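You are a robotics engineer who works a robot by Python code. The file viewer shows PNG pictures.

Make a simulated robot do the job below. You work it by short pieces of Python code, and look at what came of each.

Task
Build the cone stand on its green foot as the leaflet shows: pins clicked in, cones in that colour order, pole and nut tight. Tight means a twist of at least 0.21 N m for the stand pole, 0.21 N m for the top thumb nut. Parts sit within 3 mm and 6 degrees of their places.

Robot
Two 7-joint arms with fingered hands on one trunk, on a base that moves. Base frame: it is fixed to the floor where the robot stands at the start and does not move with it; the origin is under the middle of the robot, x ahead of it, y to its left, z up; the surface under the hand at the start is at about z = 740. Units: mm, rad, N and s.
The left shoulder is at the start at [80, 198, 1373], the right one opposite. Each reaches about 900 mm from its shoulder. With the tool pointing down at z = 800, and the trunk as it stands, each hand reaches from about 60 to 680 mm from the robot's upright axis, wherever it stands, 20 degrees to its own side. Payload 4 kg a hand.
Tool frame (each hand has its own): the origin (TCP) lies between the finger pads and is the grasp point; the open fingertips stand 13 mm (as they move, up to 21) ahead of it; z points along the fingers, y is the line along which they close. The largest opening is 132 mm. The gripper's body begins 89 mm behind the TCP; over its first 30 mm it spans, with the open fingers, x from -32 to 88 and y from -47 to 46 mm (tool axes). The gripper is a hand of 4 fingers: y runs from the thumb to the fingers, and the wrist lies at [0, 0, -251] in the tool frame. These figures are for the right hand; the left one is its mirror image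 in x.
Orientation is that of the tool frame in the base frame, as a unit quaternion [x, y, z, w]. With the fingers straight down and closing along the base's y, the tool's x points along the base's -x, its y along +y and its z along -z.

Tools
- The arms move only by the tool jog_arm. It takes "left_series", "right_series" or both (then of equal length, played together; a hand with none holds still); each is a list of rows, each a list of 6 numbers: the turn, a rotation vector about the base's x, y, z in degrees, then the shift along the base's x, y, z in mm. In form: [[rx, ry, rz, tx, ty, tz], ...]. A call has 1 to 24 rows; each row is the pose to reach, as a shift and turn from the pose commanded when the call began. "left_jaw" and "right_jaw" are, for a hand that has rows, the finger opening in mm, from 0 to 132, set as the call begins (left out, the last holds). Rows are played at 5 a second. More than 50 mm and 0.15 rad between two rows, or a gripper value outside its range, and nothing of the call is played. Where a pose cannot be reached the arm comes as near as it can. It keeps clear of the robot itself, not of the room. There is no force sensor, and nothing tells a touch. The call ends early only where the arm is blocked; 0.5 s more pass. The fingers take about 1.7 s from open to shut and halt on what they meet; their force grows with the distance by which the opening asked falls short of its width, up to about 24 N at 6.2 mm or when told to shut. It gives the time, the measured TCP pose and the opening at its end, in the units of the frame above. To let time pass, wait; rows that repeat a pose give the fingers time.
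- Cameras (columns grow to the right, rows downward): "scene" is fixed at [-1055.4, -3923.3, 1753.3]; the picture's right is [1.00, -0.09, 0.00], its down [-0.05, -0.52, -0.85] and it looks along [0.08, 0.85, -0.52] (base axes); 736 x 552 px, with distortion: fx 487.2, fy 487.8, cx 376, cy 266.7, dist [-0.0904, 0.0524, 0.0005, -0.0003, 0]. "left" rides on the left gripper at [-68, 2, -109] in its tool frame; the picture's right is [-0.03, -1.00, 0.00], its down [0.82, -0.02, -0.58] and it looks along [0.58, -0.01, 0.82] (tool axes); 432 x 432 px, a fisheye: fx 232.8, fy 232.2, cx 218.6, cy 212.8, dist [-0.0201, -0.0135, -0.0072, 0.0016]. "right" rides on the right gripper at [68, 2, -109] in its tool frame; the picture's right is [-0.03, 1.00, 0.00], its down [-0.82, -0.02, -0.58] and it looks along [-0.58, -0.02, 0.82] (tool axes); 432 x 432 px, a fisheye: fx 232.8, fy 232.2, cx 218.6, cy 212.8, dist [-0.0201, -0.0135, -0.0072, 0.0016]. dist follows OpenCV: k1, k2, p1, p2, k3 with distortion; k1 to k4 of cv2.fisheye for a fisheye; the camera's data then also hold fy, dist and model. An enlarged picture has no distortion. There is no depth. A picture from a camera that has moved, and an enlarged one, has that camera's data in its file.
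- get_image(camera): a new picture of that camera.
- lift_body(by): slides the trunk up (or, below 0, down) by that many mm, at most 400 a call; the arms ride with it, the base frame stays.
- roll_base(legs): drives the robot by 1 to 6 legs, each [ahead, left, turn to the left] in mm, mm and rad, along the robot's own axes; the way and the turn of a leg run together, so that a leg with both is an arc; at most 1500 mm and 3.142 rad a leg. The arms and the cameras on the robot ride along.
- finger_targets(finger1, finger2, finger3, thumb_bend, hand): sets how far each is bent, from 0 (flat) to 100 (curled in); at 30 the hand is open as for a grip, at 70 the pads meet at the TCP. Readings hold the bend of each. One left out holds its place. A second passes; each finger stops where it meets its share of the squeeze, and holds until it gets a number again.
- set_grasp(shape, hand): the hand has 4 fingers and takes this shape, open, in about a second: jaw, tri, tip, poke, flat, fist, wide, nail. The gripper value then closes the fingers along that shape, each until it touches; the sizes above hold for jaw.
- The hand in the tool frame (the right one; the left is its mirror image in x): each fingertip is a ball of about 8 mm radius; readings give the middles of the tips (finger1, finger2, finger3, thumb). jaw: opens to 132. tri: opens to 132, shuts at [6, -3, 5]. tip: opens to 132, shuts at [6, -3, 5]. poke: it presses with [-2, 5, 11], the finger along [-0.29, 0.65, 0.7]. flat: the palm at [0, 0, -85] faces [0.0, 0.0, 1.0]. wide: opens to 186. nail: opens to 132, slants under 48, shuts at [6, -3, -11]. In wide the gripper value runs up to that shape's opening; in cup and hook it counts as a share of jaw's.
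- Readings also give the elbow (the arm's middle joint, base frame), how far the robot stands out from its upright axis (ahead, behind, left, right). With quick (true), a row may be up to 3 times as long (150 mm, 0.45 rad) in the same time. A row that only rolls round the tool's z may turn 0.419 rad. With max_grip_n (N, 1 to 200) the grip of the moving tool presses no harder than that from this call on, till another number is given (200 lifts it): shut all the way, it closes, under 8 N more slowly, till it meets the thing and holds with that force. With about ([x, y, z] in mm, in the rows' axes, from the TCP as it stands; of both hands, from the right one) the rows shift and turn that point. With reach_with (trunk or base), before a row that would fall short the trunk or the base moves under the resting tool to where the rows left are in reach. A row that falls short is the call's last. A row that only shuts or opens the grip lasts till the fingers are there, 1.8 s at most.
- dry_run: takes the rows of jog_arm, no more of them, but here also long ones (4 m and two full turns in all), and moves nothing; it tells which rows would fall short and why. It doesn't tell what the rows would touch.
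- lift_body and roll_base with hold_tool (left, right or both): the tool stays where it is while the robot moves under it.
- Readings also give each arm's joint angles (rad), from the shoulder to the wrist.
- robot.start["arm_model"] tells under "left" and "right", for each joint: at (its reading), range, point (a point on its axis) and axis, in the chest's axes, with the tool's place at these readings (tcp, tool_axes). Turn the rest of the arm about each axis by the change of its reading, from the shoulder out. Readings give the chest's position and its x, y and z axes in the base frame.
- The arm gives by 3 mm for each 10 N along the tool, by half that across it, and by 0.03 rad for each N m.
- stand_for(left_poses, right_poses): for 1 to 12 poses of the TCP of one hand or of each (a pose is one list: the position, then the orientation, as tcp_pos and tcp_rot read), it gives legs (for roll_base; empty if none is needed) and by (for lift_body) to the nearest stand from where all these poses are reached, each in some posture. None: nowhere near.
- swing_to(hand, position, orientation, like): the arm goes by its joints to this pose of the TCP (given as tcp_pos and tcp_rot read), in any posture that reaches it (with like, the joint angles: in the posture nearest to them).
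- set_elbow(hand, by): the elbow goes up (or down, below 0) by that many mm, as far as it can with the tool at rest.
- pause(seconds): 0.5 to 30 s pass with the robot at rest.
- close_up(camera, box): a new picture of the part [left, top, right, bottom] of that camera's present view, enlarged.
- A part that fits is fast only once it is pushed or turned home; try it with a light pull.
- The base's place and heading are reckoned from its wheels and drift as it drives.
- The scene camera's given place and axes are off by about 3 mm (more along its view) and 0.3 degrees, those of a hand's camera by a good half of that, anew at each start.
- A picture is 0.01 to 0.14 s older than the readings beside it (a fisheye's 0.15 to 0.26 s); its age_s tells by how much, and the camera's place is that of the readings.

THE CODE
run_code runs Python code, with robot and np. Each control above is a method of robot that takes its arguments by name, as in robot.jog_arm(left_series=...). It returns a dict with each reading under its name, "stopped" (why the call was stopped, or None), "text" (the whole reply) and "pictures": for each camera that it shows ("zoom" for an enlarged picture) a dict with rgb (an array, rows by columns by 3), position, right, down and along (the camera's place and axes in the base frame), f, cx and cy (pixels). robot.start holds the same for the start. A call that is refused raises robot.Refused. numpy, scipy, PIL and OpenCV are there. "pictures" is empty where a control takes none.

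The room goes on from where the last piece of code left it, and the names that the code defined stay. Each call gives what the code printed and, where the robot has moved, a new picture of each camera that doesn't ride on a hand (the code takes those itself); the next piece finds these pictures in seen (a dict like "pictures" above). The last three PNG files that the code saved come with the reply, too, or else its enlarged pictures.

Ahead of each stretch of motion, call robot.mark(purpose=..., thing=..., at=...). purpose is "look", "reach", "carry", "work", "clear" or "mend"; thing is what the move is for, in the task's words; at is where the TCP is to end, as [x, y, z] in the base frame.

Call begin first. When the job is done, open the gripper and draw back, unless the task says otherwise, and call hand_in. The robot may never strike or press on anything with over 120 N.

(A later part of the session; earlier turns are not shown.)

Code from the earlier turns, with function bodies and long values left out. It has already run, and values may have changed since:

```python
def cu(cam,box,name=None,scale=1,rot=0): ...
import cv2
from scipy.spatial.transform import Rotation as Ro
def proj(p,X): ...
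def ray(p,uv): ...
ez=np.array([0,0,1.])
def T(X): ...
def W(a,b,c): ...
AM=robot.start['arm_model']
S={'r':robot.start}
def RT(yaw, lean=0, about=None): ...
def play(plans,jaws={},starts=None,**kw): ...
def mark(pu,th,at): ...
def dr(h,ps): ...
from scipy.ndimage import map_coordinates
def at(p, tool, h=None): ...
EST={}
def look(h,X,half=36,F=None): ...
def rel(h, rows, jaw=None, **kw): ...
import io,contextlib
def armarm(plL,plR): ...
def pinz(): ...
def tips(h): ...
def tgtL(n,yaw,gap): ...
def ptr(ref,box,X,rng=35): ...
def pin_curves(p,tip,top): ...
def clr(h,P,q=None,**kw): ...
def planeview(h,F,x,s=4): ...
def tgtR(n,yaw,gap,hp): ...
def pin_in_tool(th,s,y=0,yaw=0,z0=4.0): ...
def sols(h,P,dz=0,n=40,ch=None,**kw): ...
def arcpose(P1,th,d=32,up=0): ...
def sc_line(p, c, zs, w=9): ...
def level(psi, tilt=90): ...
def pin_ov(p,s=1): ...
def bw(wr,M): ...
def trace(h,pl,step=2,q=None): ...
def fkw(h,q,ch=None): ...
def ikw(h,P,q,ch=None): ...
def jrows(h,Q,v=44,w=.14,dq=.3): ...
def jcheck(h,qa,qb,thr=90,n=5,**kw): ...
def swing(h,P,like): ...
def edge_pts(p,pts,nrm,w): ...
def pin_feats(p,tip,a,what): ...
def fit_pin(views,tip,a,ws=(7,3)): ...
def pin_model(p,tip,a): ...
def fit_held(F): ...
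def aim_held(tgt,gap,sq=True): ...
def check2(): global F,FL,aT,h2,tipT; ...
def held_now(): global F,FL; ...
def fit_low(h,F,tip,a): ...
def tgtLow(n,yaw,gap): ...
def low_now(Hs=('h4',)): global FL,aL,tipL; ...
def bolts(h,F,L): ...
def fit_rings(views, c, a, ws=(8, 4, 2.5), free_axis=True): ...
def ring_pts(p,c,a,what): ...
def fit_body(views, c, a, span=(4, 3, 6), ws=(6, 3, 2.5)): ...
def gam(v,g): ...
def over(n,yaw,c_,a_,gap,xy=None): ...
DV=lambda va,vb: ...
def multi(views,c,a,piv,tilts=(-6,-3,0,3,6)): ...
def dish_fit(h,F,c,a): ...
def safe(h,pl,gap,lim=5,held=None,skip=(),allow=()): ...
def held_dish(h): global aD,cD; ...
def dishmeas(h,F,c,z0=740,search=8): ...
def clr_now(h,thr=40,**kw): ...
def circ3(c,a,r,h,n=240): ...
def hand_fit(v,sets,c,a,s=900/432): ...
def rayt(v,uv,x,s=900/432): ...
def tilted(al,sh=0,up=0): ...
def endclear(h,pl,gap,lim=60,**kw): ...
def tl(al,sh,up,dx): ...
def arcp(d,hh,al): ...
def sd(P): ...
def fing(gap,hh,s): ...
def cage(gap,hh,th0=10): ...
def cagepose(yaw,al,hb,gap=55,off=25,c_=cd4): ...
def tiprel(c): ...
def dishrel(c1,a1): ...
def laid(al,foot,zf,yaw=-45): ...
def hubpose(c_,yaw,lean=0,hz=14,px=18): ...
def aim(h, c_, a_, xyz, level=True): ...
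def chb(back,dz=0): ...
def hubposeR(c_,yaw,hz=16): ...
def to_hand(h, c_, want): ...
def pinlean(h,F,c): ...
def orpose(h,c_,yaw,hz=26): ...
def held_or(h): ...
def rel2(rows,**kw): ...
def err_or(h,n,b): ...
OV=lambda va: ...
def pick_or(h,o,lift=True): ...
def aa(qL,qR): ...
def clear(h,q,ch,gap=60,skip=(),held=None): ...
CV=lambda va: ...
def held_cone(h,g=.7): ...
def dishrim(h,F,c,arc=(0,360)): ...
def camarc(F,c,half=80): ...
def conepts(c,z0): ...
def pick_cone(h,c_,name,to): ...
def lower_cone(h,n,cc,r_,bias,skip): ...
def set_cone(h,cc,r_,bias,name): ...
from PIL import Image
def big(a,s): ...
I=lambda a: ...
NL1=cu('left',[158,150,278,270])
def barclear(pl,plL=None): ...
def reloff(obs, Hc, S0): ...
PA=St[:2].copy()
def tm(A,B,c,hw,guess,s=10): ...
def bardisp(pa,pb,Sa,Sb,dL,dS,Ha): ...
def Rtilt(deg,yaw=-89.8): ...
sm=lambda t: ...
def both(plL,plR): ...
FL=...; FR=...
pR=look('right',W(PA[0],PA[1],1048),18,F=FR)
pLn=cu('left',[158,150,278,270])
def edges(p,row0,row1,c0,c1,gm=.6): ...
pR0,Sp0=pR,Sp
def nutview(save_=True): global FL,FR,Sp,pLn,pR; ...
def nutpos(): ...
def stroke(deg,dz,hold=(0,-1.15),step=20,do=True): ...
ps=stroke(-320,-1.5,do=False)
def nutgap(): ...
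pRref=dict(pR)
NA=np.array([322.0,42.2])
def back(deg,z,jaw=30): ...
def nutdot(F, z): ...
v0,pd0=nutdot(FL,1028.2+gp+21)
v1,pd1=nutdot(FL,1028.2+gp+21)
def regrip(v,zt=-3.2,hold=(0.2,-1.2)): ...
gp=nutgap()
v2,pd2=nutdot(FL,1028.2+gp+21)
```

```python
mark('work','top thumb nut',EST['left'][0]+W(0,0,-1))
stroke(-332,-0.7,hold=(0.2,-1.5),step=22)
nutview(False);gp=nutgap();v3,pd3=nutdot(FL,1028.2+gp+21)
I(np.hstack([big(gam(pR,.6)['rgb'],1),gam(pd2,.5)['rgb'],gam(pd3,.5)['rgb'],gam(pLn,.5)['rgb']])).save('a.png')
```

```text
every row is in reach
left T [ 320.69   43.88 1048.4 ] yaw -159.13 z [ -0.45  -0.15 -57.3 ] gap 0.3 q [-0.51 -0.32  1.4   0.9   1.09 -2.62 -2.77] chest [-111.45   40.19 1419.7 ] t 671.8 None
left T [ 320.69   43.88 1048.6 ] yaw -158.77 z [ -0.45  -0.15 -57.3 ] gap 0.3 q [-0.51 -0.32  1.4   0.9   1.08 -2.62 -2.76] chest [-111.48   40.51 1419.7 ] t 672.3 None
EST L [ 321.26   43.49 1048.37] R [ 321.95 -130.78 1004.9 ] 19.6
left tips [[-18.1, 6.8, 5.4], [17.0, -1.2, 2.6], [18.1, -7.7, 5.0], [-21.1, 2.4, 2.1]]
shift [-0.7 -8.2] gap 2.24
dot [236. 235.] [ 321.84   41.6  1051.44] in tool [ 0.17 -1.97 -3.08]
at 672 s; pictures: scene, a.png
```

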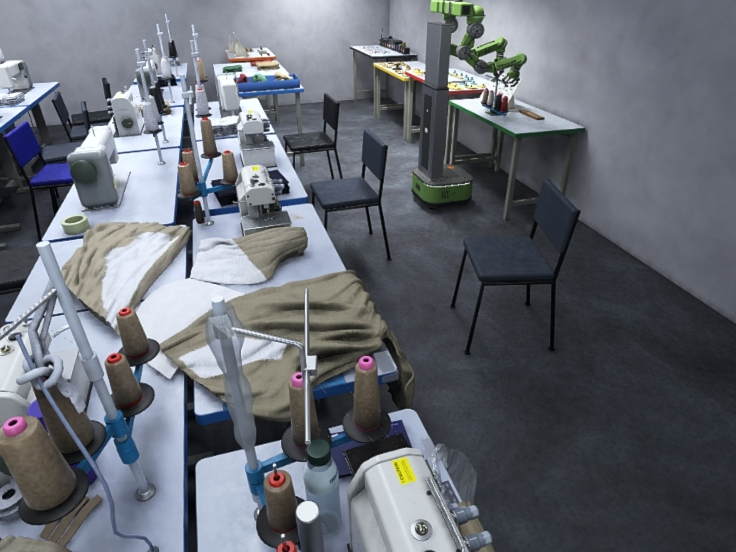

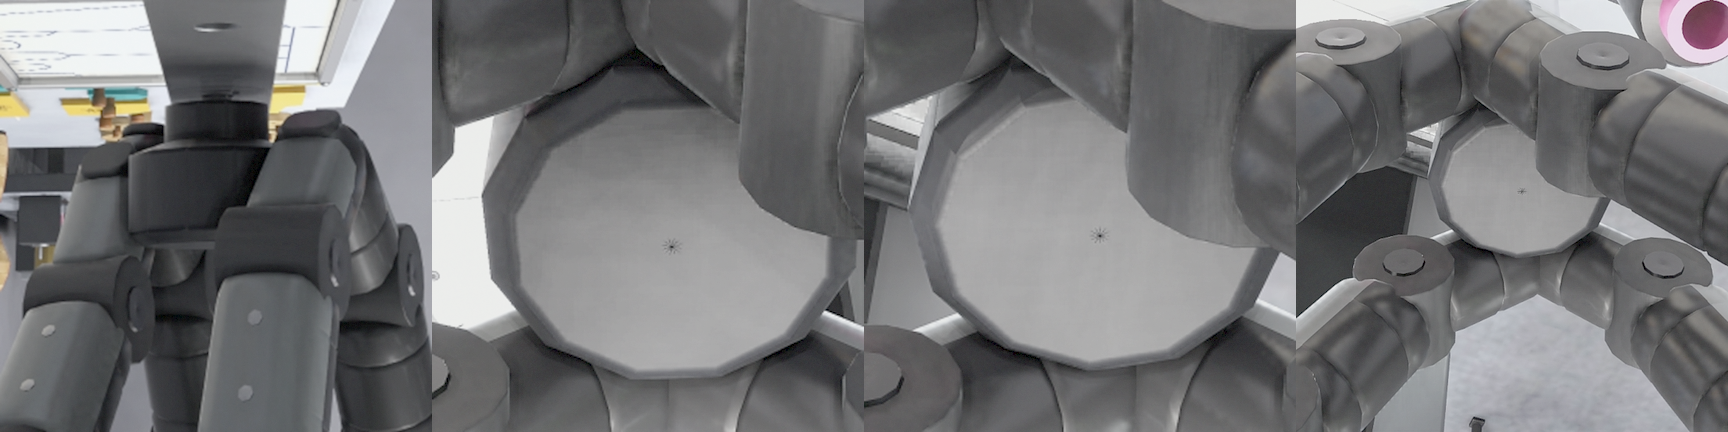

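```python
def back(yaw1,tgt,jaw=30):
    p0,M0=EST['left'];y0=np.degrees(np.arctan2(*T(M0[:,0])[1::-1]));deg=yaw1-y0;n=int(np.ceil(abs(deg)/24))+1
    sp=np.ones(n);sp[0]=.5;sp[-1]=.5;f=np.cumsum(sp)/sp.sum();ps=[(p0,M0)]
    rv=Ro.from_matrix(RT(y0).T@M0).as_rotvec()
    for t in f:
        ps.append((p0+(W(*tgt)-p0)*t,RT(y0+deg*t)@Ro.from_rotvec(rv*(1-t)).as_matrix()))
    t=dr('left',ps)
    if t.startswith('every'): play({'left':ps},{'left':jaw},{'left':EST['left']},quick=True)
def regrip(v,zt=-3.4,hold=(0.3,-1.9)):
    d=T(EST['left'][1]@np.array([v[0]-hold[0],v[1]-hold[1],v[2]-zt]));print('centre by',d)
    if np.linalg.norm(d[:2])<1.2 and abs(d[2])<1.3: rel('left',[[0,0,0]],jaw=0)
    else: rel('left',[list(d),[*d]],jaw=0)
    if S['r']['left_finger_gap']>1: rel('left',[[0,0,0]],jaw=0)
def cycle(deg=-332,dz=-.9,step=22):
    global gp,v1,v2,v3,pd1,pd2,pd3
    mark('reach','top thumb nut',W(321.9,43,1028.2+gp+17.8))
    back(173,(321.2,42.4,1028.2+gp+18.2))
    nutview(False);gp=nutgap();v1,pd1=nutdot(FL,1028.2+gp+21)
    if np.linalg.norm(v1[:2]-[.3,-1.9])>4: print('off centre');return
    regrip(v1)
    nutview(False);v2,pd2=nutdot(FL,1028.2+gp+21)
    if deg:
        mark('work','top thumb nut',EST['left'][0]+W(0,0,dz))
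        stroke(deg,dz,hold=(0.2,-1.5),step=step)
        nutview(False);gp=nutgap();v3,pd3=nutdot(FL,1028.2+gp+21)
    I(np.hstack([big(gam(pR,.6)['rgb'],1),gam(pd2,.5)['rgb'],gam(pd3,.5)['rgb'],gam(pLn,.5)['rgb']])).save('a.png')
cycle()
```

```text
every row is in reach
left T [ 321.75   41.79 1049.2 ] yaw 173.00 z [  0.21  -0.15 -57.3 ] gap 30.5 q [-0.51 -0.42  1.68  0.59  0.87 -2.35  2.82] chest [-111.58   40.53 1419.4 ] t 676.6 None
left T [ 321.99   41.94 1049.  ] yaw 172.77 z [  0.19  -0.27 -57.3 ] gap 30.5 q [-0.51 -0.42  1.68  0.59  0.87 -2.35  2.82] chest [-111.29   40.46 1419.4 ] t 677.1 None
EST L [ 322.18   41.67 1049.45] R [ 322.07 -130.91 1004.9 ] 19.6
left tips [[-17.8, 23.4, 5.8], [17.4, 23.6, 4.9], [18.2, -22.6, 4.6], [-18.0, -22.8, 4.8]]
shift [ 0.1 -8.1] gap 2.24
dot [207. 232.] [ 321.58   42.06 1051.44] in tool [ 0.64  0.3  -2.  ]
centre by [-0.05  2.22 -1.41]
left T [ 322.3    42.38 1046.9 ] yaw 172.77 z [  0.19  -0.27 -57.3 ] gap 13.9 q [-0.51 -0.42  1.66  0.63  0.9  -2.38  2.84] chest [-111.43   40.29 1415.9 ] t 677.9 None
left T [ 322.09   41.92 1046.8 ] yaw 172.77 z [  0.19  -0.27 -57.3 ] gap 5.9 q [-0.51 -0.42  1.66  0.63  0.9  -2.38  2.84] chest [-111.62   39.92 1415.9 ] t 678.7 None
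left T [ 320.8    43.03 1044.7 ] yaw 172.77 z [  0.07  -0.25 -57.3 ] gap 4.8 q [-0.51 -0.42  1.66  0.63  0.9  -2.38  2.84] chest [-111.15   38.38 1415.8 ] t 679.2 None
EST L [ 321.25   42.84 1045.09] R [ 322.29 -131.26 1004.72] 19.6
left tips [[-17.7, 6.0, 2.0], [17.7, 3.5, 3.2], [18.4, -2.0, 2.9], [-19.2, -6.7, 2.8]]
dot [228. 247.] [ 321.89   41.46 1051.44] in tool [-0.83 -1.3  -6.35]
every row is in reach
left T [ 320.33   42.73 1045.1 ] yaw -159.13 z [ -0.21  -0.24 -57.3 ] gap 0.1 q [-0.51 -0.3   1.32  0.99  1.13 -2.67 -2.73] chest [-111.     39.48 1422.3 ] t 683.1 None
left T [ 320.35   42.83 1045.2 ] yaw -159.13 z [ -0.21  -0.24 -57.3 ] gap 0.1 q [-0.51 -0.3   1.32  0.99  1.13 -2.67 -2.73] chest [-111.14   39.3  1422.3 ] t 683.6 None
EST L [ 321.23   43.16 1045.59] R [ 322.33 -131.27 1004.72] 19.6
left tips [[-17.8, 4.7, 3.8], [18.3, 0.0, 3.0], [17.7, -4.6, 5.8], [-21.3, -0.7, 1.8]]
shift [-5.6 -6.7] gap 1.26
dot [233. 244.] [ 321.99   41.64 1050.46] in tool [-0.14 -1.71 -4.86]
at 684 s; pictures: scene, a.png
```

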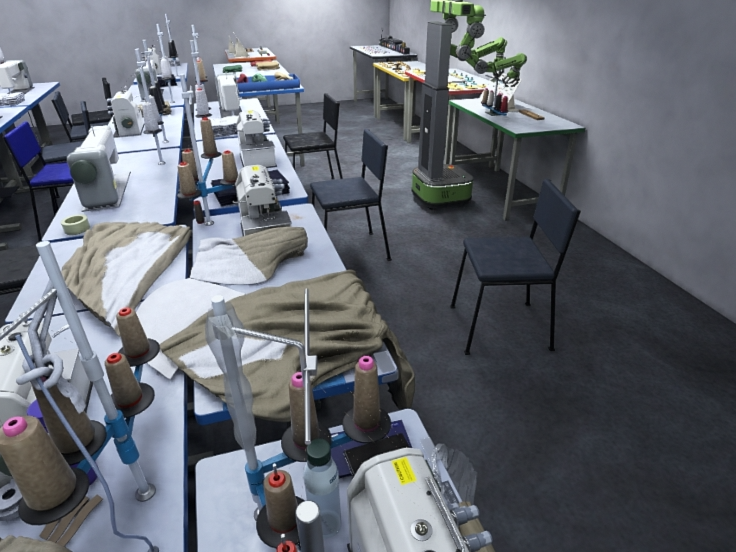

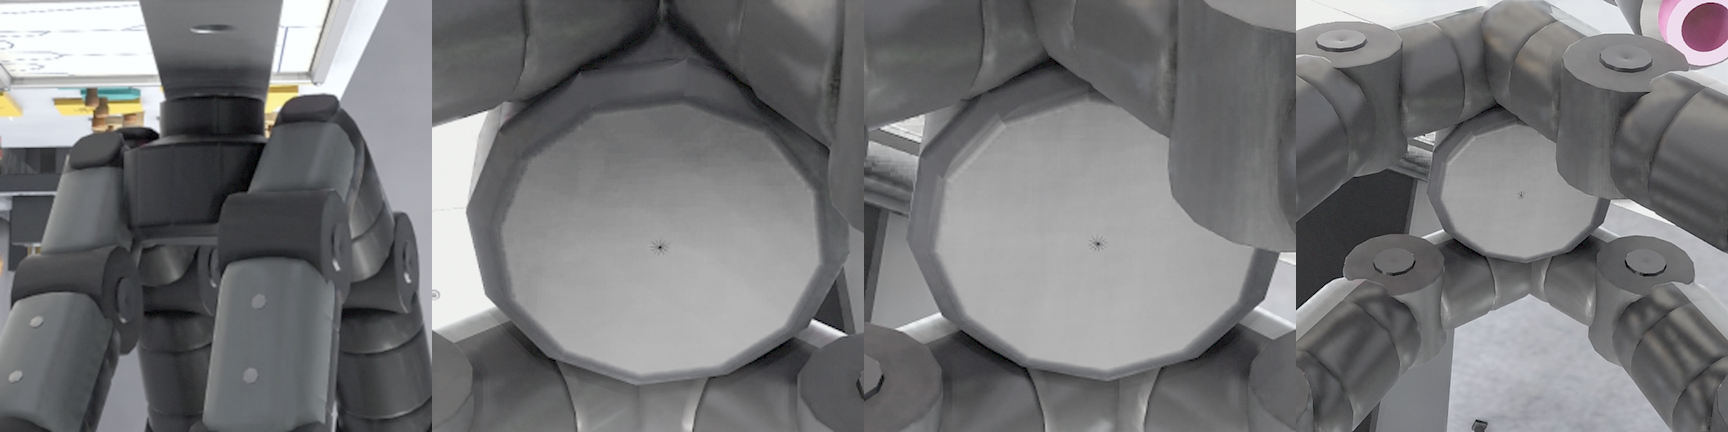

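```python
_b=back
def back(yaw1,tgt,jaw=30): _b(yaw1,(321.5,43.2,tgt[2]-.6),jaw)
cycle(-332,-.7,step=20)
I(big(gam(pR,.5)['rgb'][40:200,120:320],5)).save('b.png')
```

```text
every row is in reach
left T [ 320.66   45.53 1046.6 ] yaw 173.11 z [  0.21  -0.15 -57.3 ] gap 31.6 q [-0.51 -0.39  1.54  0.77  0.96 -2.46  2.91] chest [-112.34   39.88 1420.2 ] t 687.9 None
left T [ 320.84   44.97 1047.  ] yaw 172.88 z [  0.21  -0.15 -57.3 ] gap 31.6 q [-0.51 -0.39  1.54  0.77  0.96 -2.46  2.9 ] chest [-112.27   39.76 1420.2 ] t 688.4 None
EST L [ 321.43   44.37 1047.66] R [ 321.93 -130.88 1004.96] 19.6
left tips [[-18.1, 23.0, 6.3], [18.1, 23.2, 5.3], [18.0, -23.9, 4.8], [-18.0, -23.3, 4.8]]
shift [-0.5 -7.8] gap 1.35
dot [243. 216.] [ 322.58   41.75 1050.55] in tool [-1.48 -2.47 -2.88]
centre by [ 1.7  -0.78 -0.51]
left T [ 322.88   42.25 1047.8 ] yaw 172.88 z [  0.21  -0.15 -57.3 ] gap 16.9 q [-0.51 -0.38  1.54  0.76  0.96 -2.46  2.91] chest [-112.17   39.74 1420.2 ] t 689.2 None
left T [ 322.54   43.46 1046.5 ] yaw 172.88 z [  0.11  -0.02 -57.3 ] gap 3.4 q [-0.51 -0.38  1.53  0.76  0.95 -2.46  2.9 ] chest [-111.43   40.29 1420.8 ] t 690.2 None
left T [ 322.49   43.67 1046.8 ] yaw 172.88 z [  0.11  -0.02 -57.3 ] gap 2.3 q [-0.51 -0.38  1.53  0.76  0.95 -2.46  2.9 ] chest [-111.68   40.55 1420.9 ] t 690.8 None
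EST L [ 322.89   43.67 1046.72] R [ 322.18 -129.79 1005.75] 19.6
left tips [[-17.9, 2.4, 3.0], [18.0, 2.7, 2.6], [17.9, -2.2, 1.9], [-20.7, -3.1, 2.0]]
dot [238. 242.] [ 322.29   41.61 1050.55] in tool [ 0.33 -2.13 -3.83]
every row is in reach
left T [ 322.02   43.88 1046.3 ] yaw -159.13 z [  0.44   0.26 -57.3 ] gap 1.1 q [-0.51 -0.3   1.32  0.98  1.11 -2.66 -2.73] chest [-112.4    40.51 1418.9 ] t 694.8 None
left T [ 322.1    43.76 1046.3 ] yaw -159.39 z [  0.1    0.24 -57.3 ] gap 1.1 q [-0.51 -0.3   1.32  0.98  1.11 -2.67 -2.73] chest [-112.24   40.78 1419.  ] t 695.3 None
EST L [ 322.32   44.73 1046.36] R [ 321.81 -129.66 1005.84] 19.6
left tips [[-17.9, 2.4, 3.0], [18.0, 2.7, 2.6], [18.1, -3.2, 2.1], [-20.6, -4.2, 2.8]]
shift [-2.8 -1.7] gap 7.91
dot [202. 304.] [ 320.71   44.72 1057.11] in tool [  1.45   0.61 -10.75]
at 695 s; pictures: scene, a.png, b.png
```

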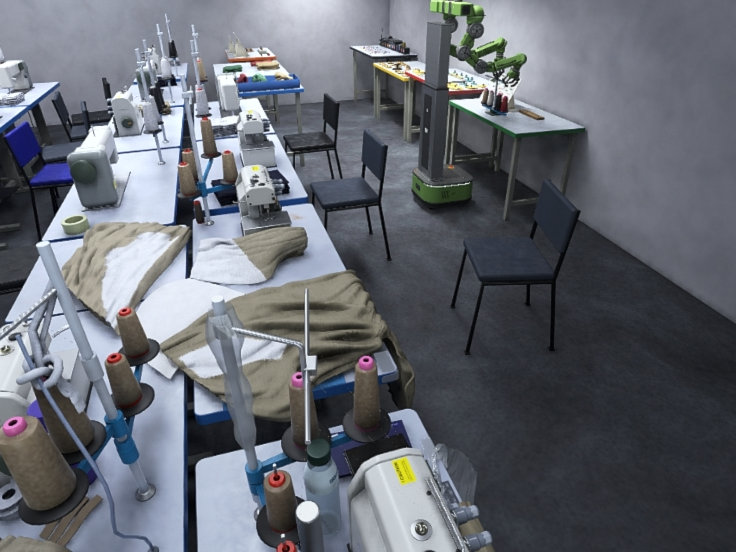

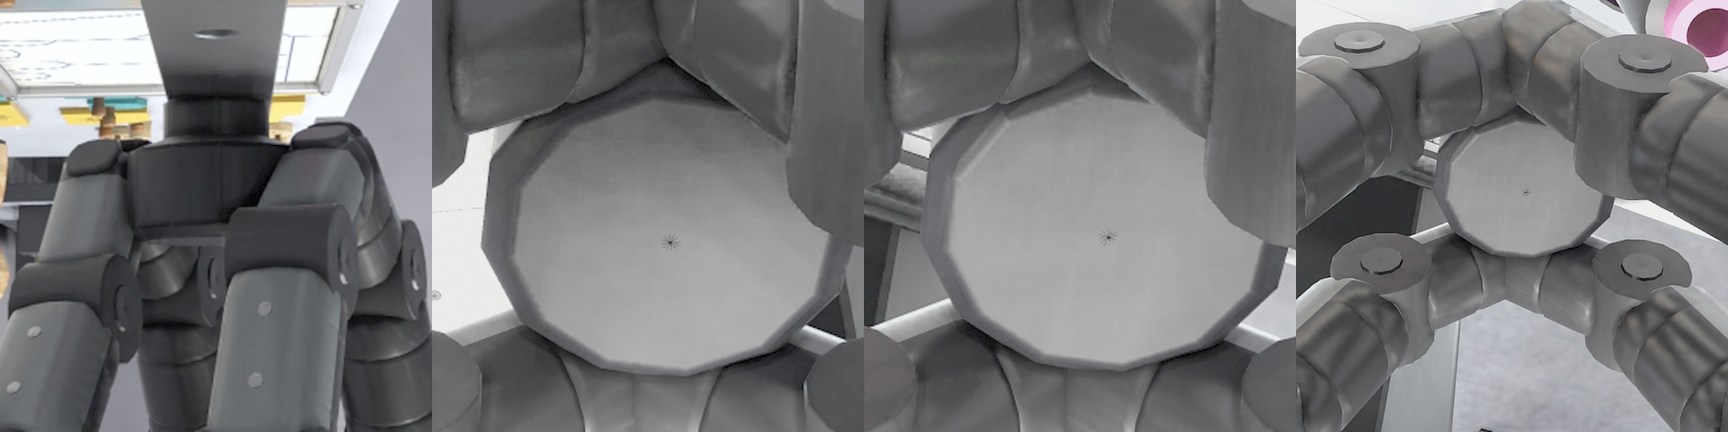

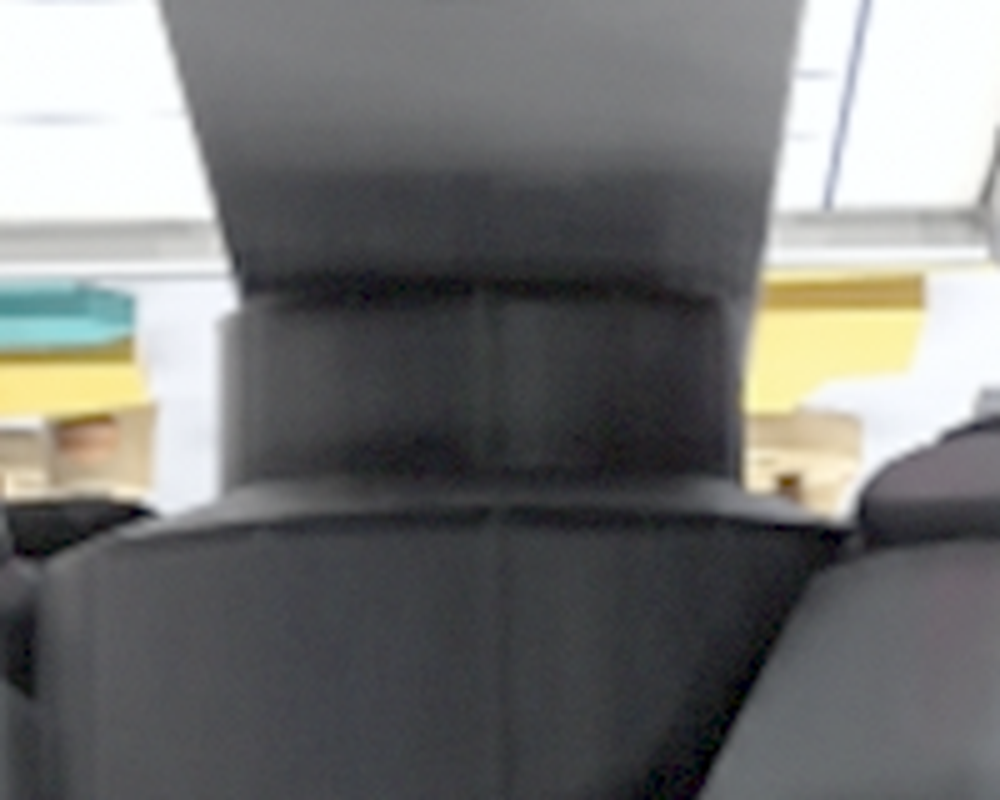

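```python
gp=0.4
def nutgap(): return gp
cycle(0)
def nutang(F):
    # the knob's polygon angle (mod 30 deg) in the tool frame and on the table
    z=1028.2+gp+21
    with contextlib.redirect_stdout(io.StringIO()): v,p=nutdot(F,z)
    X=F['tool'][0]+F['tool'][1]@v;M=F['tool'][1]
    g=cv2.GaussianBlur(gam(p,.5)['rgb'].astype(np.float32).mean(2),(0,0),1.0);best=[]
    an=np.radians(np.r_[np.arange(-75,76,1.)])
    for r0 in np.arange(11,15.5,.1):
        for ph in np.arange(0,30,.5):
            rr=r0*np.cos(np.radians(15))/np.cos(np.radians((np.degrees(an)-ph)%30-15))
            U=np.cos(an)[:,None]*M[:,0]+np.sin(an)[:,None]*M[:,1]
            a=proj(p,X+(rr-.15)[:,None]*U);b=proj(p,X+(rr+.15)[:,None]*U)
            best.append((np.abs(map_coordinates(g,a.T[::-1],order=1)-map_coordinates(g,b.T[::-1],order=1)).mean(),r0,ph))
    s,r0,ph=max(best);yw=np.degrees(np.arctan2(*T(M[:,0])[1::-1]))
    print('polygon r %.1f phase in tool %.1f, on table %.1f (score %.1f) yaw %.2f'%(r0,ph,(yw-ph)%30,s,yw));return p
pa=nutang(FL)
```

```text
every row is in reach
left T [ 321.06   41.44 1046.7 ] yaw 173.34 z [ -0.06  -0.34 -57.3 ] gap 30.8 q [-0.51 -0.38  1.53  0.76  0.96 -2.46  2.92] chest [-112.05   39.82 1422.7 ] t 699.6 None
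left T [ 320.75   41.91 1047.  ] yaw 173.22 z [ -0.06  -0.34 -57.3 ] gap 30.8 q [-0.51 -0.38  1.53  0.76  0.96 -2.47  2.92] chest [-112.13   39.94 1422.7 ] t 700.1 None
EST L [ 320.75   41.32 1047.1 ] R [ 321.98 -130.25 1005.67] 19.6
left tips [[-18.8, 23.6, 4.8], [18.2, 23.1, 5.2], [17.5, -23.2, 4.9], [-18.3, -22.9, 4.5]]
dot [203. 220.] [ 321.63   41.88 1049.6 ] in tool [-0.8   0.64 -2.51]
centre by [ 1.39  2.39 -0.91]
left T [ 321.9    43.81 1045.6 ] yaw 173.22 z [ -0.06  -0.34 -57.3 ] gap 13.0 q [-0.5  -0.38  1.52  0.76  0.96 -2.46  2.91] chest [-112.05   39.82 1422.7 ] t 701.0 None
left T [ 320.72   43.56 1044.6 ] yaw 173.22 z [ -0.06  -0.34 -57.3 ] gap 3.1 q [-0.5  -0.38  1.52  0.77  0.96 -2.46  2.9 ] chest [-112.02   39.5  1422.6 ] t 701.8 None
left T [ 320.57   43.8  1044.4 ] yaw 173.11 z [ -0.06  -0.34 -57.3 ] gap 2.3 q [-0.5  -0.38  1.52  0.77  0.96 -2.46  2.9 ] chest [-112.15   39.84 1422.7 ] t 702.3 None
EST L [ 321.19   43.38 1044.07] R [ 321.64 -131.06 1005.09] 19.6
left tips [[-18.1, 3.8, 3.8], [18.4, 1.8, 3.2], [17.4, -2.0, 2.4], [-20.1, -5.8, 2.7]]
dot [235. 255.] [ 320.55   41.59 1049.6 ] in tool [ 0.44 -1.88 -5.52]
polygon r 12.6 phase in tool 6.0, on table 17.2 (score 31.5) yaw 173.24
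at 702 s; pictures: scene, a.png
```

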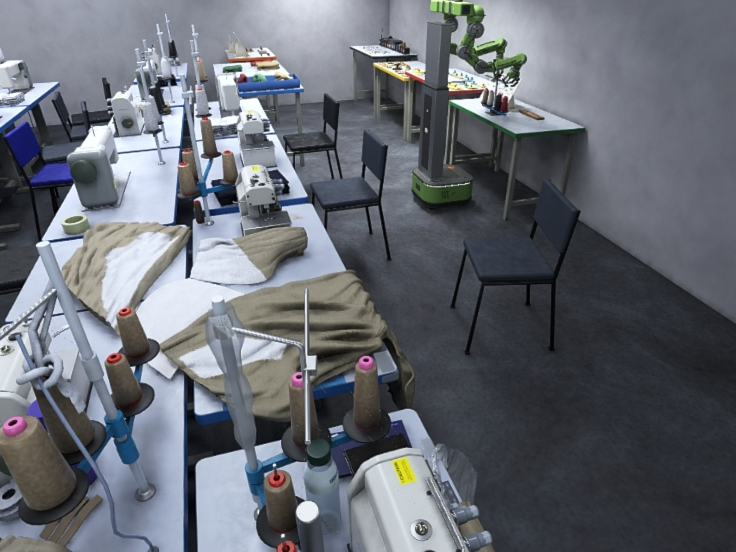

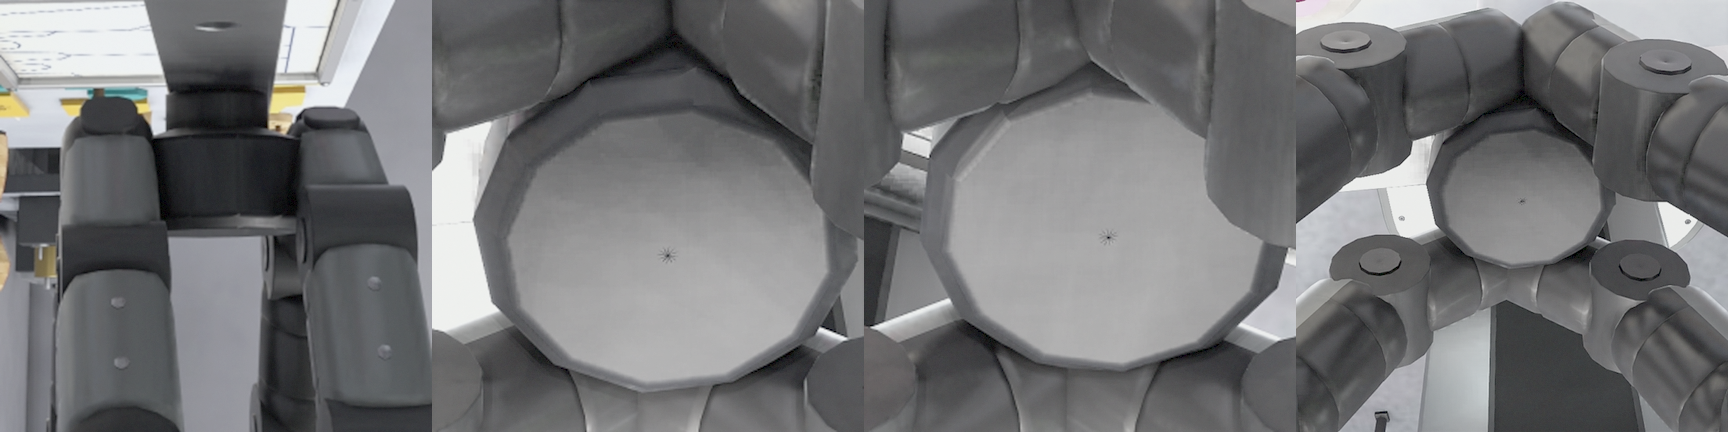

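```python
mark('work','top thumb nut',EST['left'][0])
def tstep(deg,step=12,dz=0):
    global pa,pb
    stroke(deg,dz,hold=(0.2,-1.5),step=step)
    nutview(False);pb=pa;pa=nutang(FL)
    I(np.hstack([gam(pR,.5)['rgb'],gam(pb,.5)['rgb'],gam(pa,.5)['rgb'],gam(look('right',W(PA[0],PA[1]-163,1024),50,F=FR),.8)['rgb']])).save('a.png')
tstep(-130)
```

```text
every row is in reach
left T [ 323.63   41.46 1045.8 ] yaw 42.84 z [ -0.06   0.22 -57.3 ] gap 0.0 q [-0.51 -0.33  1.4   0.88  1.03 -2.56  0.72] chest [-112.22   39.55 1422.4 ] t 705.1 None
left T [ 323.72   41.44 1045.9 ] yaw 42.84 z [ -0.06   0.22 -57.3 ] gap 0.0 q [-0.51 -0.33  1.4   0.88  1.03 -2.56  0.72] chest [-112.12   39.52 1422.3 ] t 705.6 None
EST L [ 322.34   41.73 1044.86] R [ 321.4  -131.36 1005.  ] 19.6
left tips [[-17.8, 3.1, 4.2], [17.9, 0.5, 3.0], [18.1, -4.2, 4.7], [-20.9, -1.9, 1.7]]
polygon r 14.4 phase in tool 6.0, on table 6.9 (score 22.0) yaw 42.86
at 706 s; pictures: scene, a.png
```

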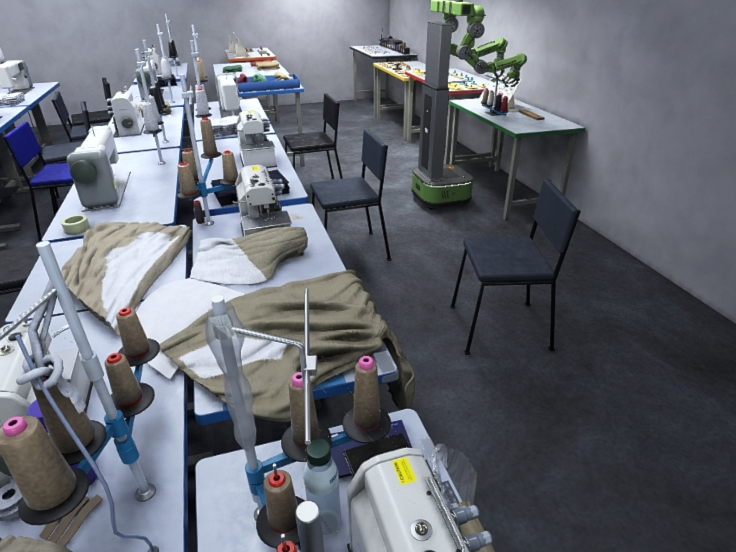

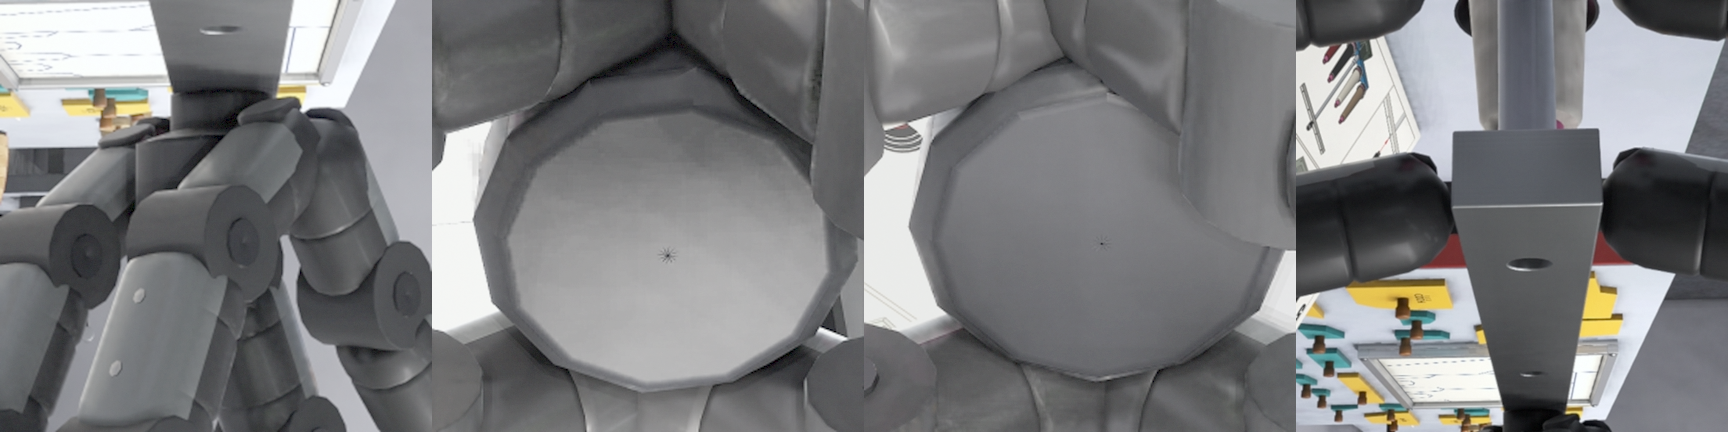

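```python
def nutang(F,p=None):
    z=1028.2+gp+21
    with contextlib.redirect_stdout(io.StringIO()): v,p=nutdot(F,z)
    X=F['tool'][0]+F['tool'][1]@v;M=F['tool'][1]
    g=cv2.GaussianBlur(gam(p,.5)['rgb'].astype(np.float32).mean(2),(0,0),1.0);an=np.radians(np.arange(-70,111,1.));U=np.cos(an)[:,None]*M[:,0]+np.sin(an)[:,None]*M[:,1];out=[]
    for dz,rs in ((0,np.arange(12.0,13.4,.05)),(-1.8,np.arange(14.2,15.8,.05))):
        best=[]
        for r0 in rs:
            for ph in np.arange(0,30,.5):
                rr=r0*np.cos(np.radians(15))/np.cos(np.radians((np.degrees(an)-ph)%30-15))
                a=proj(p,X+ez*dz+(rr-.12)[:,None]*U);b=proj(p,X+ez*dz+(rr+.12)[:,None]*U)
                best.append((np.sqrt(np.abs(map_coordinates(g,a.T[::-1],order=1)-map_coordinates(g,b.T[::-1],order=1))).mean(),r0,ph))
        out.append(max(best))
    yw=np.degrees(np.arctan2(*T(M[:,0])[1::-1]))
    print('yaw %.2f'%yw,['r %.1f tool %.1f table %.1f (%.1f)'%(r0,ph,(yw-ph)%30,s) for s,r0,ph in out]);return p
pa=nutang(FL)
tstep(-20,step=5)
```

```text
yaw 42.86 ['r 13.4 tool 0.5 table 12.4 (2.8)', 'r 15.1 tool 3.5 table 9.4 (4.5)']
every row is in reach
left T [ 323.44   39.76 1045.2 ] yaw 23.15 z [  0.08   0.35 -57.3 ] gap 0.0 q [-0.52 -0.32  1.38  0.9   1.03 -2.57  0.39] chest [-109.01   39.64 1423.5 ] t 706.9 None
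left T [ 323.54   39.74 1045.2 ] yaw 23.15 z [  0.08   0.35 -57.3 ] gap 0.0 q [-0.52 -0.32  1.38  0.9   1.03 -2.57  0.39] chest [-109.04   39.54 1423.5 ] t 707.4 None
EST L [ 322.47   41.03 1045.54] R [ 321.27 -131.43 1005.  ] 19.6
left tips [[-17.8, 3.1, 4.2], [17.9, 0.5, 3.0], [18.1, -4.2, 4.7], [-20.9, -0.6, 2.1]]
yaw 23.25 ['r 12.6 tool 0.0 table 23.3 (2.7)', 'r 15.2 tool 1.5 table 21.8 (4.7)']
at 707 s; pictures: scene, a.png
```

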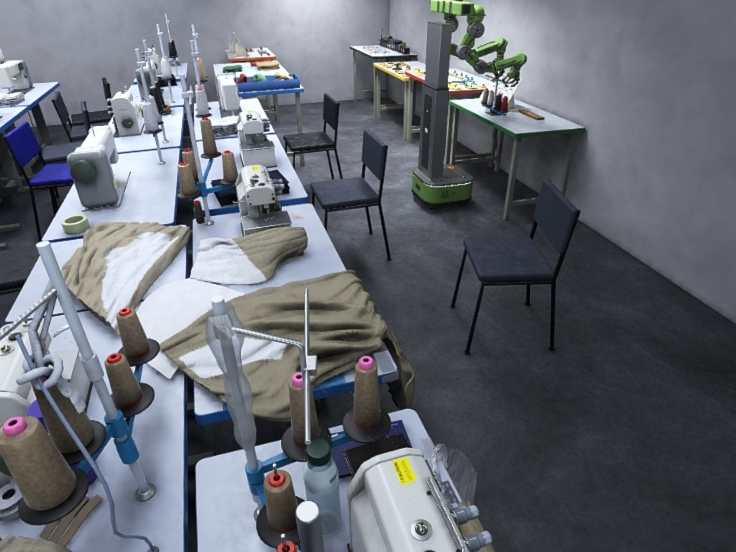

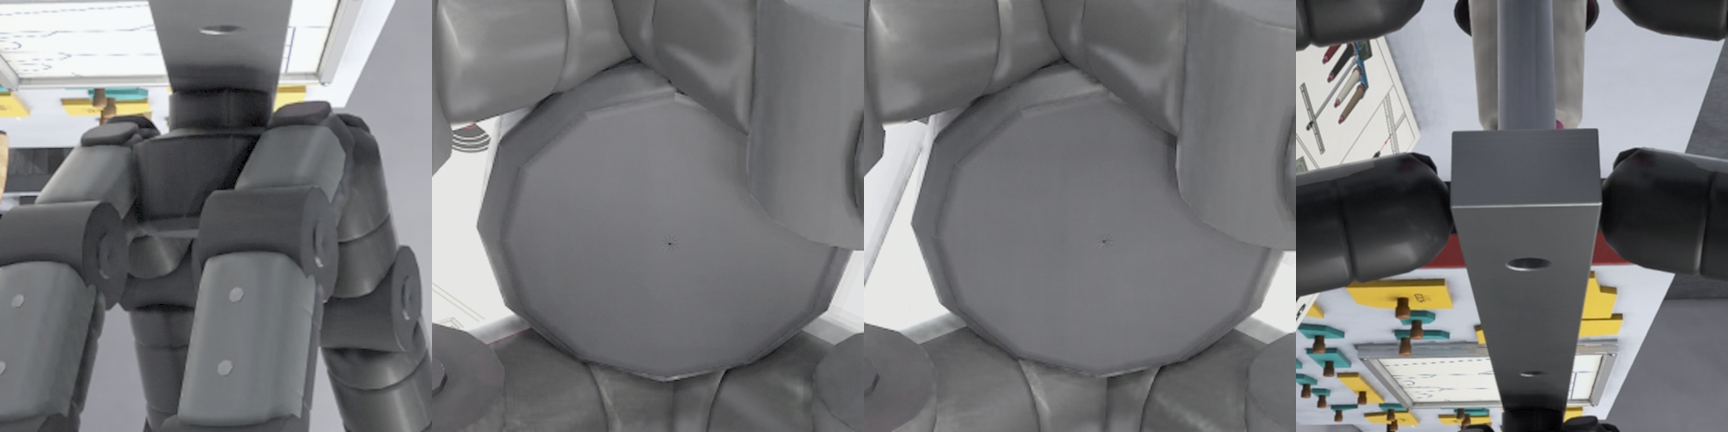

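```python
tstep(-70,step=10)
```

```text
every row is in reach
left T [ 321.49   39.29 1045.8 ] yaw -46.93 z [  0.16   0.04 -57.3 ] gap 0.0 q [-0.52 -0.25  1.2   1.09  1.2  -2.76 -0.68] chest [-110.57   39.58 1423.6 ] t 709.5 None
left T [ 321.49   39.29 1045.8 ] yaw -46.93 z [  0.    0.  -57.3] gap 0.0 q [-0.52 -0.25  1.2   1.08  1.2  -2.76 -0.68] chest [-110.76   39.63 1423.6 ] t 710.0 None
EST L [ 320.76   40.81 1045.88] R [ 322.25 -130.71 1004.66] 19.6
left tips [[-18.3, 4.2, 3.9], [18.5, 0.5, 3.6], [17.5, -4.7, 5.5], [-20.9, -0.6, 2.1]]
yaw -46.85 ['r 13.4 tool 24.5 table 18.7 (2.6)', 'r 15.1 tool 28.0 table 15.2 (4.5)']
at 710 s; pictures: scene, a.png
```

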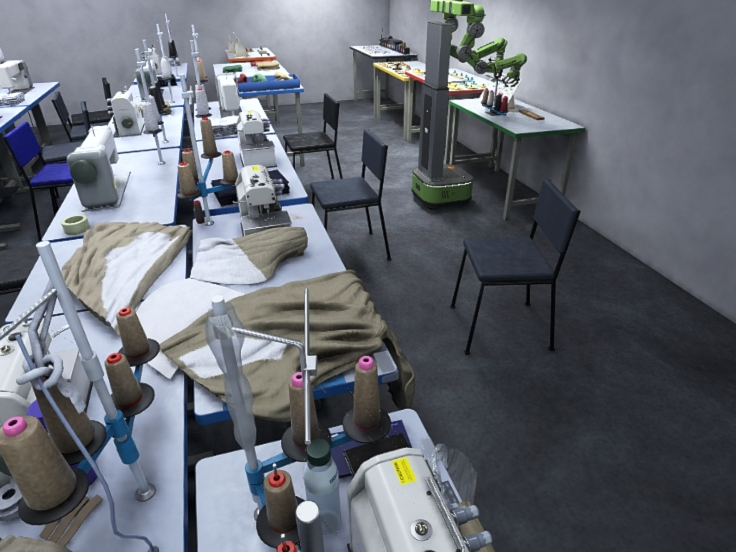

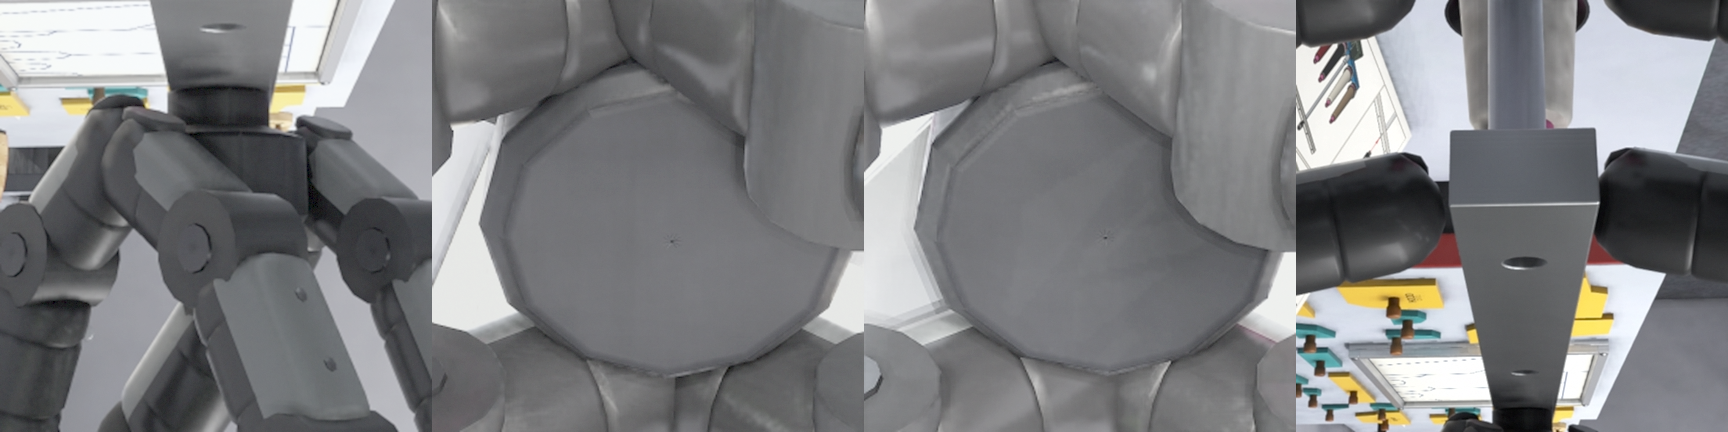

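```python
tips('right');tstep(-20,step=5);tips('right')
```

```text
right tips [[17.8, 17.7, -10.7], [-18.2, 18.0, -11.0], [-18.1, -18.1, -11.1], [19.2, -17.3, -10.8]]
every row is in reach
left T [ 321.44   39.5  1046.1 ] yaw -66.60 z [  0.4    0.12 -57.3 ] gap 0.0 q [-0.52 -0.26  1.21  1.08  1.15 -2.71 -1.07] chest [-112.94   38.17 1427.7 ] t 711.3 None
left T [ 321.44   39.5  1046.1 ] yaw -66.70 z [  0.48   0.04 -57.3 ] gap 0.0 q [-0.52 -0.26  1.21  1.08  1.15 -2.71 -1.07] chest [-112.94   38.17 1427.6 ] t 711.8 None
EST L [ 321.24   41.13 1045.86] R [ 322.11 -130.93 1004.71] 19.6
left tips [[-18.3, 4.2, 3.9], [18.5, 0.5, 3.6], [18.5, -5.2, 5.4], [-20.8, -0.4, 1.9]]
yaw -66.64 ['r 13.3 tool 27.5 table 25.9 (2.6)', 'r 15.1 tool 25.0 table 28.4 (4.9)']
right tips [[17.8, 17.7, -10.7], [-18.2, 18.0, -11.0], [-18.1, -18.1, -11.1], [19.2, -17.3, -10.8]]
at 712 s; pictures: scene, a.png
```

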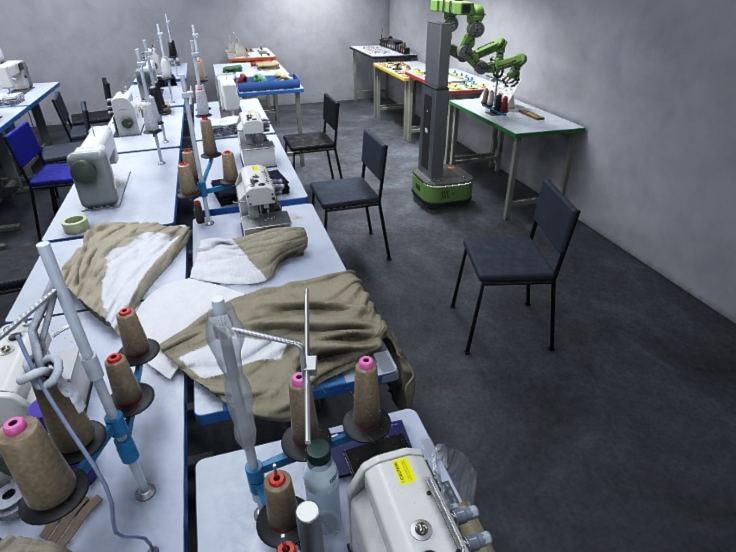

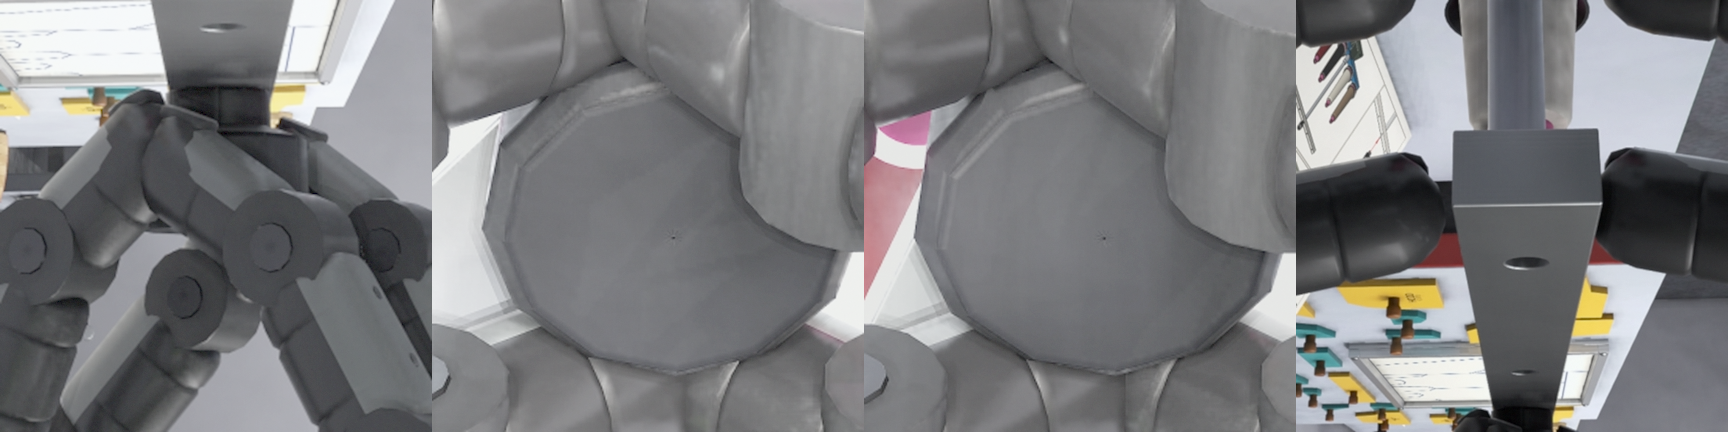

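```python
tstep(-25,step=5);tips('right')
```

```text
every row is in reach
left T [ 319.93   40.98 1044.8 ] yaw -91.73 z [  0.05  -0.25 -57.3 ] gap 0.0 q [-0.51 -0.23  1.15  1.13  1.24 -2.79 -1.43] chest [-112.5   39.2 1426.8] t 713.4 None
left T [ 319.83   41.   1044.9 ] yaw -91.73 z [  0.05  -0.25 -57.3 ] gap 0.0 q [-0.51 -0.23  1.15  1.13  1.24 -2.79 -1.43] chest [-112.62   39.13 1426.8 ] t 713.9 None
EST L [ 319.9    42.04 1045.03] R [ 321.98 -130.6  1004.85] 19.6
left tips [[-18.1, 6.8, 5.3], [17.8, -1.3, 3.1], [17.7, -7.2, 6.4], [-21.5, 2.1, 1.3]]
yaw -91.60 ['r 12.6 tool 11.5 table 16.9 (2.6)', 'r 15.0 tool 11.0 table 17.4 (5.7)']
right tips [[17.8, 17.7, -10.7], [-17.9, 17.9, -9.8], [-18.1, -18.1, -11.1], [19.2, -17.3, -10.8]]
at 714 s; pictures: scene, a.png
```

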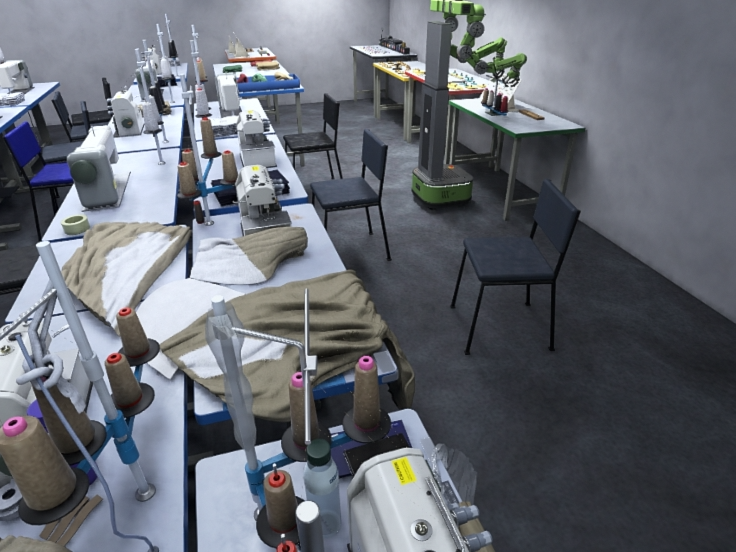

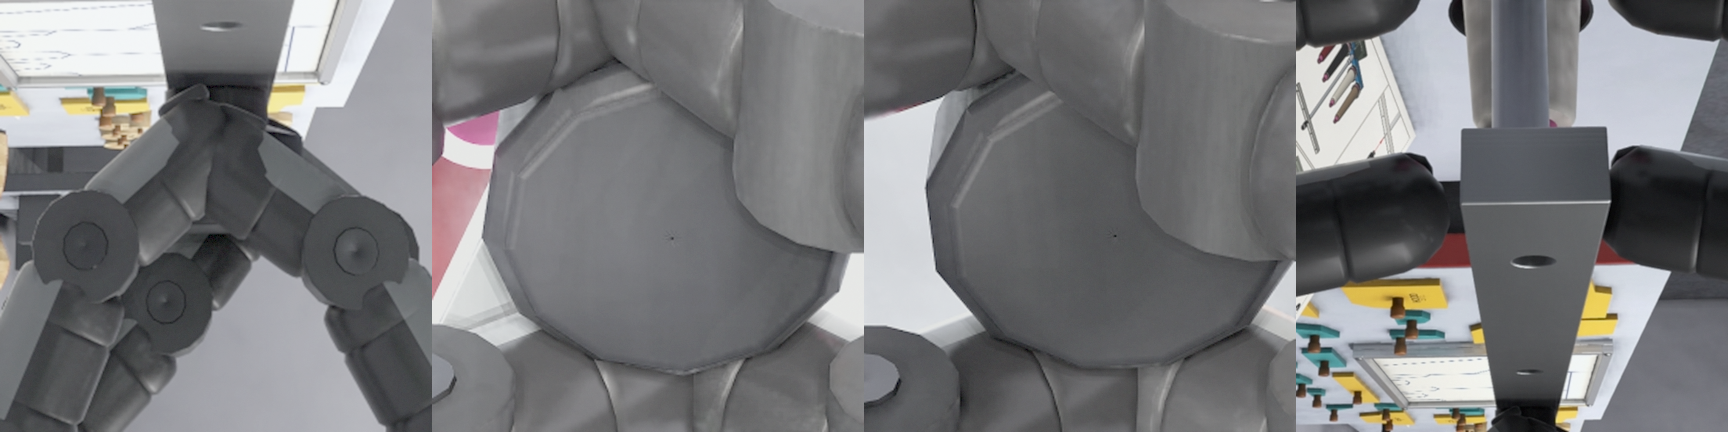

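```python
tstep(-20,step=4);tips('right');print(S['r']['left_bend'])
Image.fromarray(np.hstack([big(FL['rgb'],2),big(FR['rgb'],2)])).save('b.png')
```

```text
every row is in reach
left T [ 318.55   41.7  1045.9 ] yaw -111.45 z [  0.01  -0.26 -57.3 ] gap 0.0 q [-0.51 -0.25  1.17  1.1   1.19 -2.74 -1.82] chest [-113.23   39.16 1429.5 ] t 715.6 None
left T [ 318.45   41.72 1046.  ] yaw -111.52 z [  0.01  -0.26 -57.3 ] gap 0.0 q [-0.51 -0.25  1.17  1.1   1.19 -2.74 -1.82] chest [-113.2    39.26 1429.5 ] t 716.1 None
EST L [ 319.14   43.05 1046.17] R [ 320.69 -130.99 1005.77] 19.7
left tips [[-18.1, 6.8, 5.3], [17.8, -1.3, 3.1], [19.0, -6.1, 5.0], [-20.6, 2.9, 0.5]]
yaw -111.43 ['r 12.6 tool 3.0 table 5.6 (2.9)', 'r 15.0 tool 3.0 table 5.6 (5.8)']
right tips [[17.8, 17.7, -10.7], [-17.8, 18.2, -11.3], [-18.1, -18.1, -11.1], [19.2, -17.3, -10.8]]
[71.0, 74.0, 71.0, 76.0]
at 716 s; pictures: scene, a.png, b.png
```

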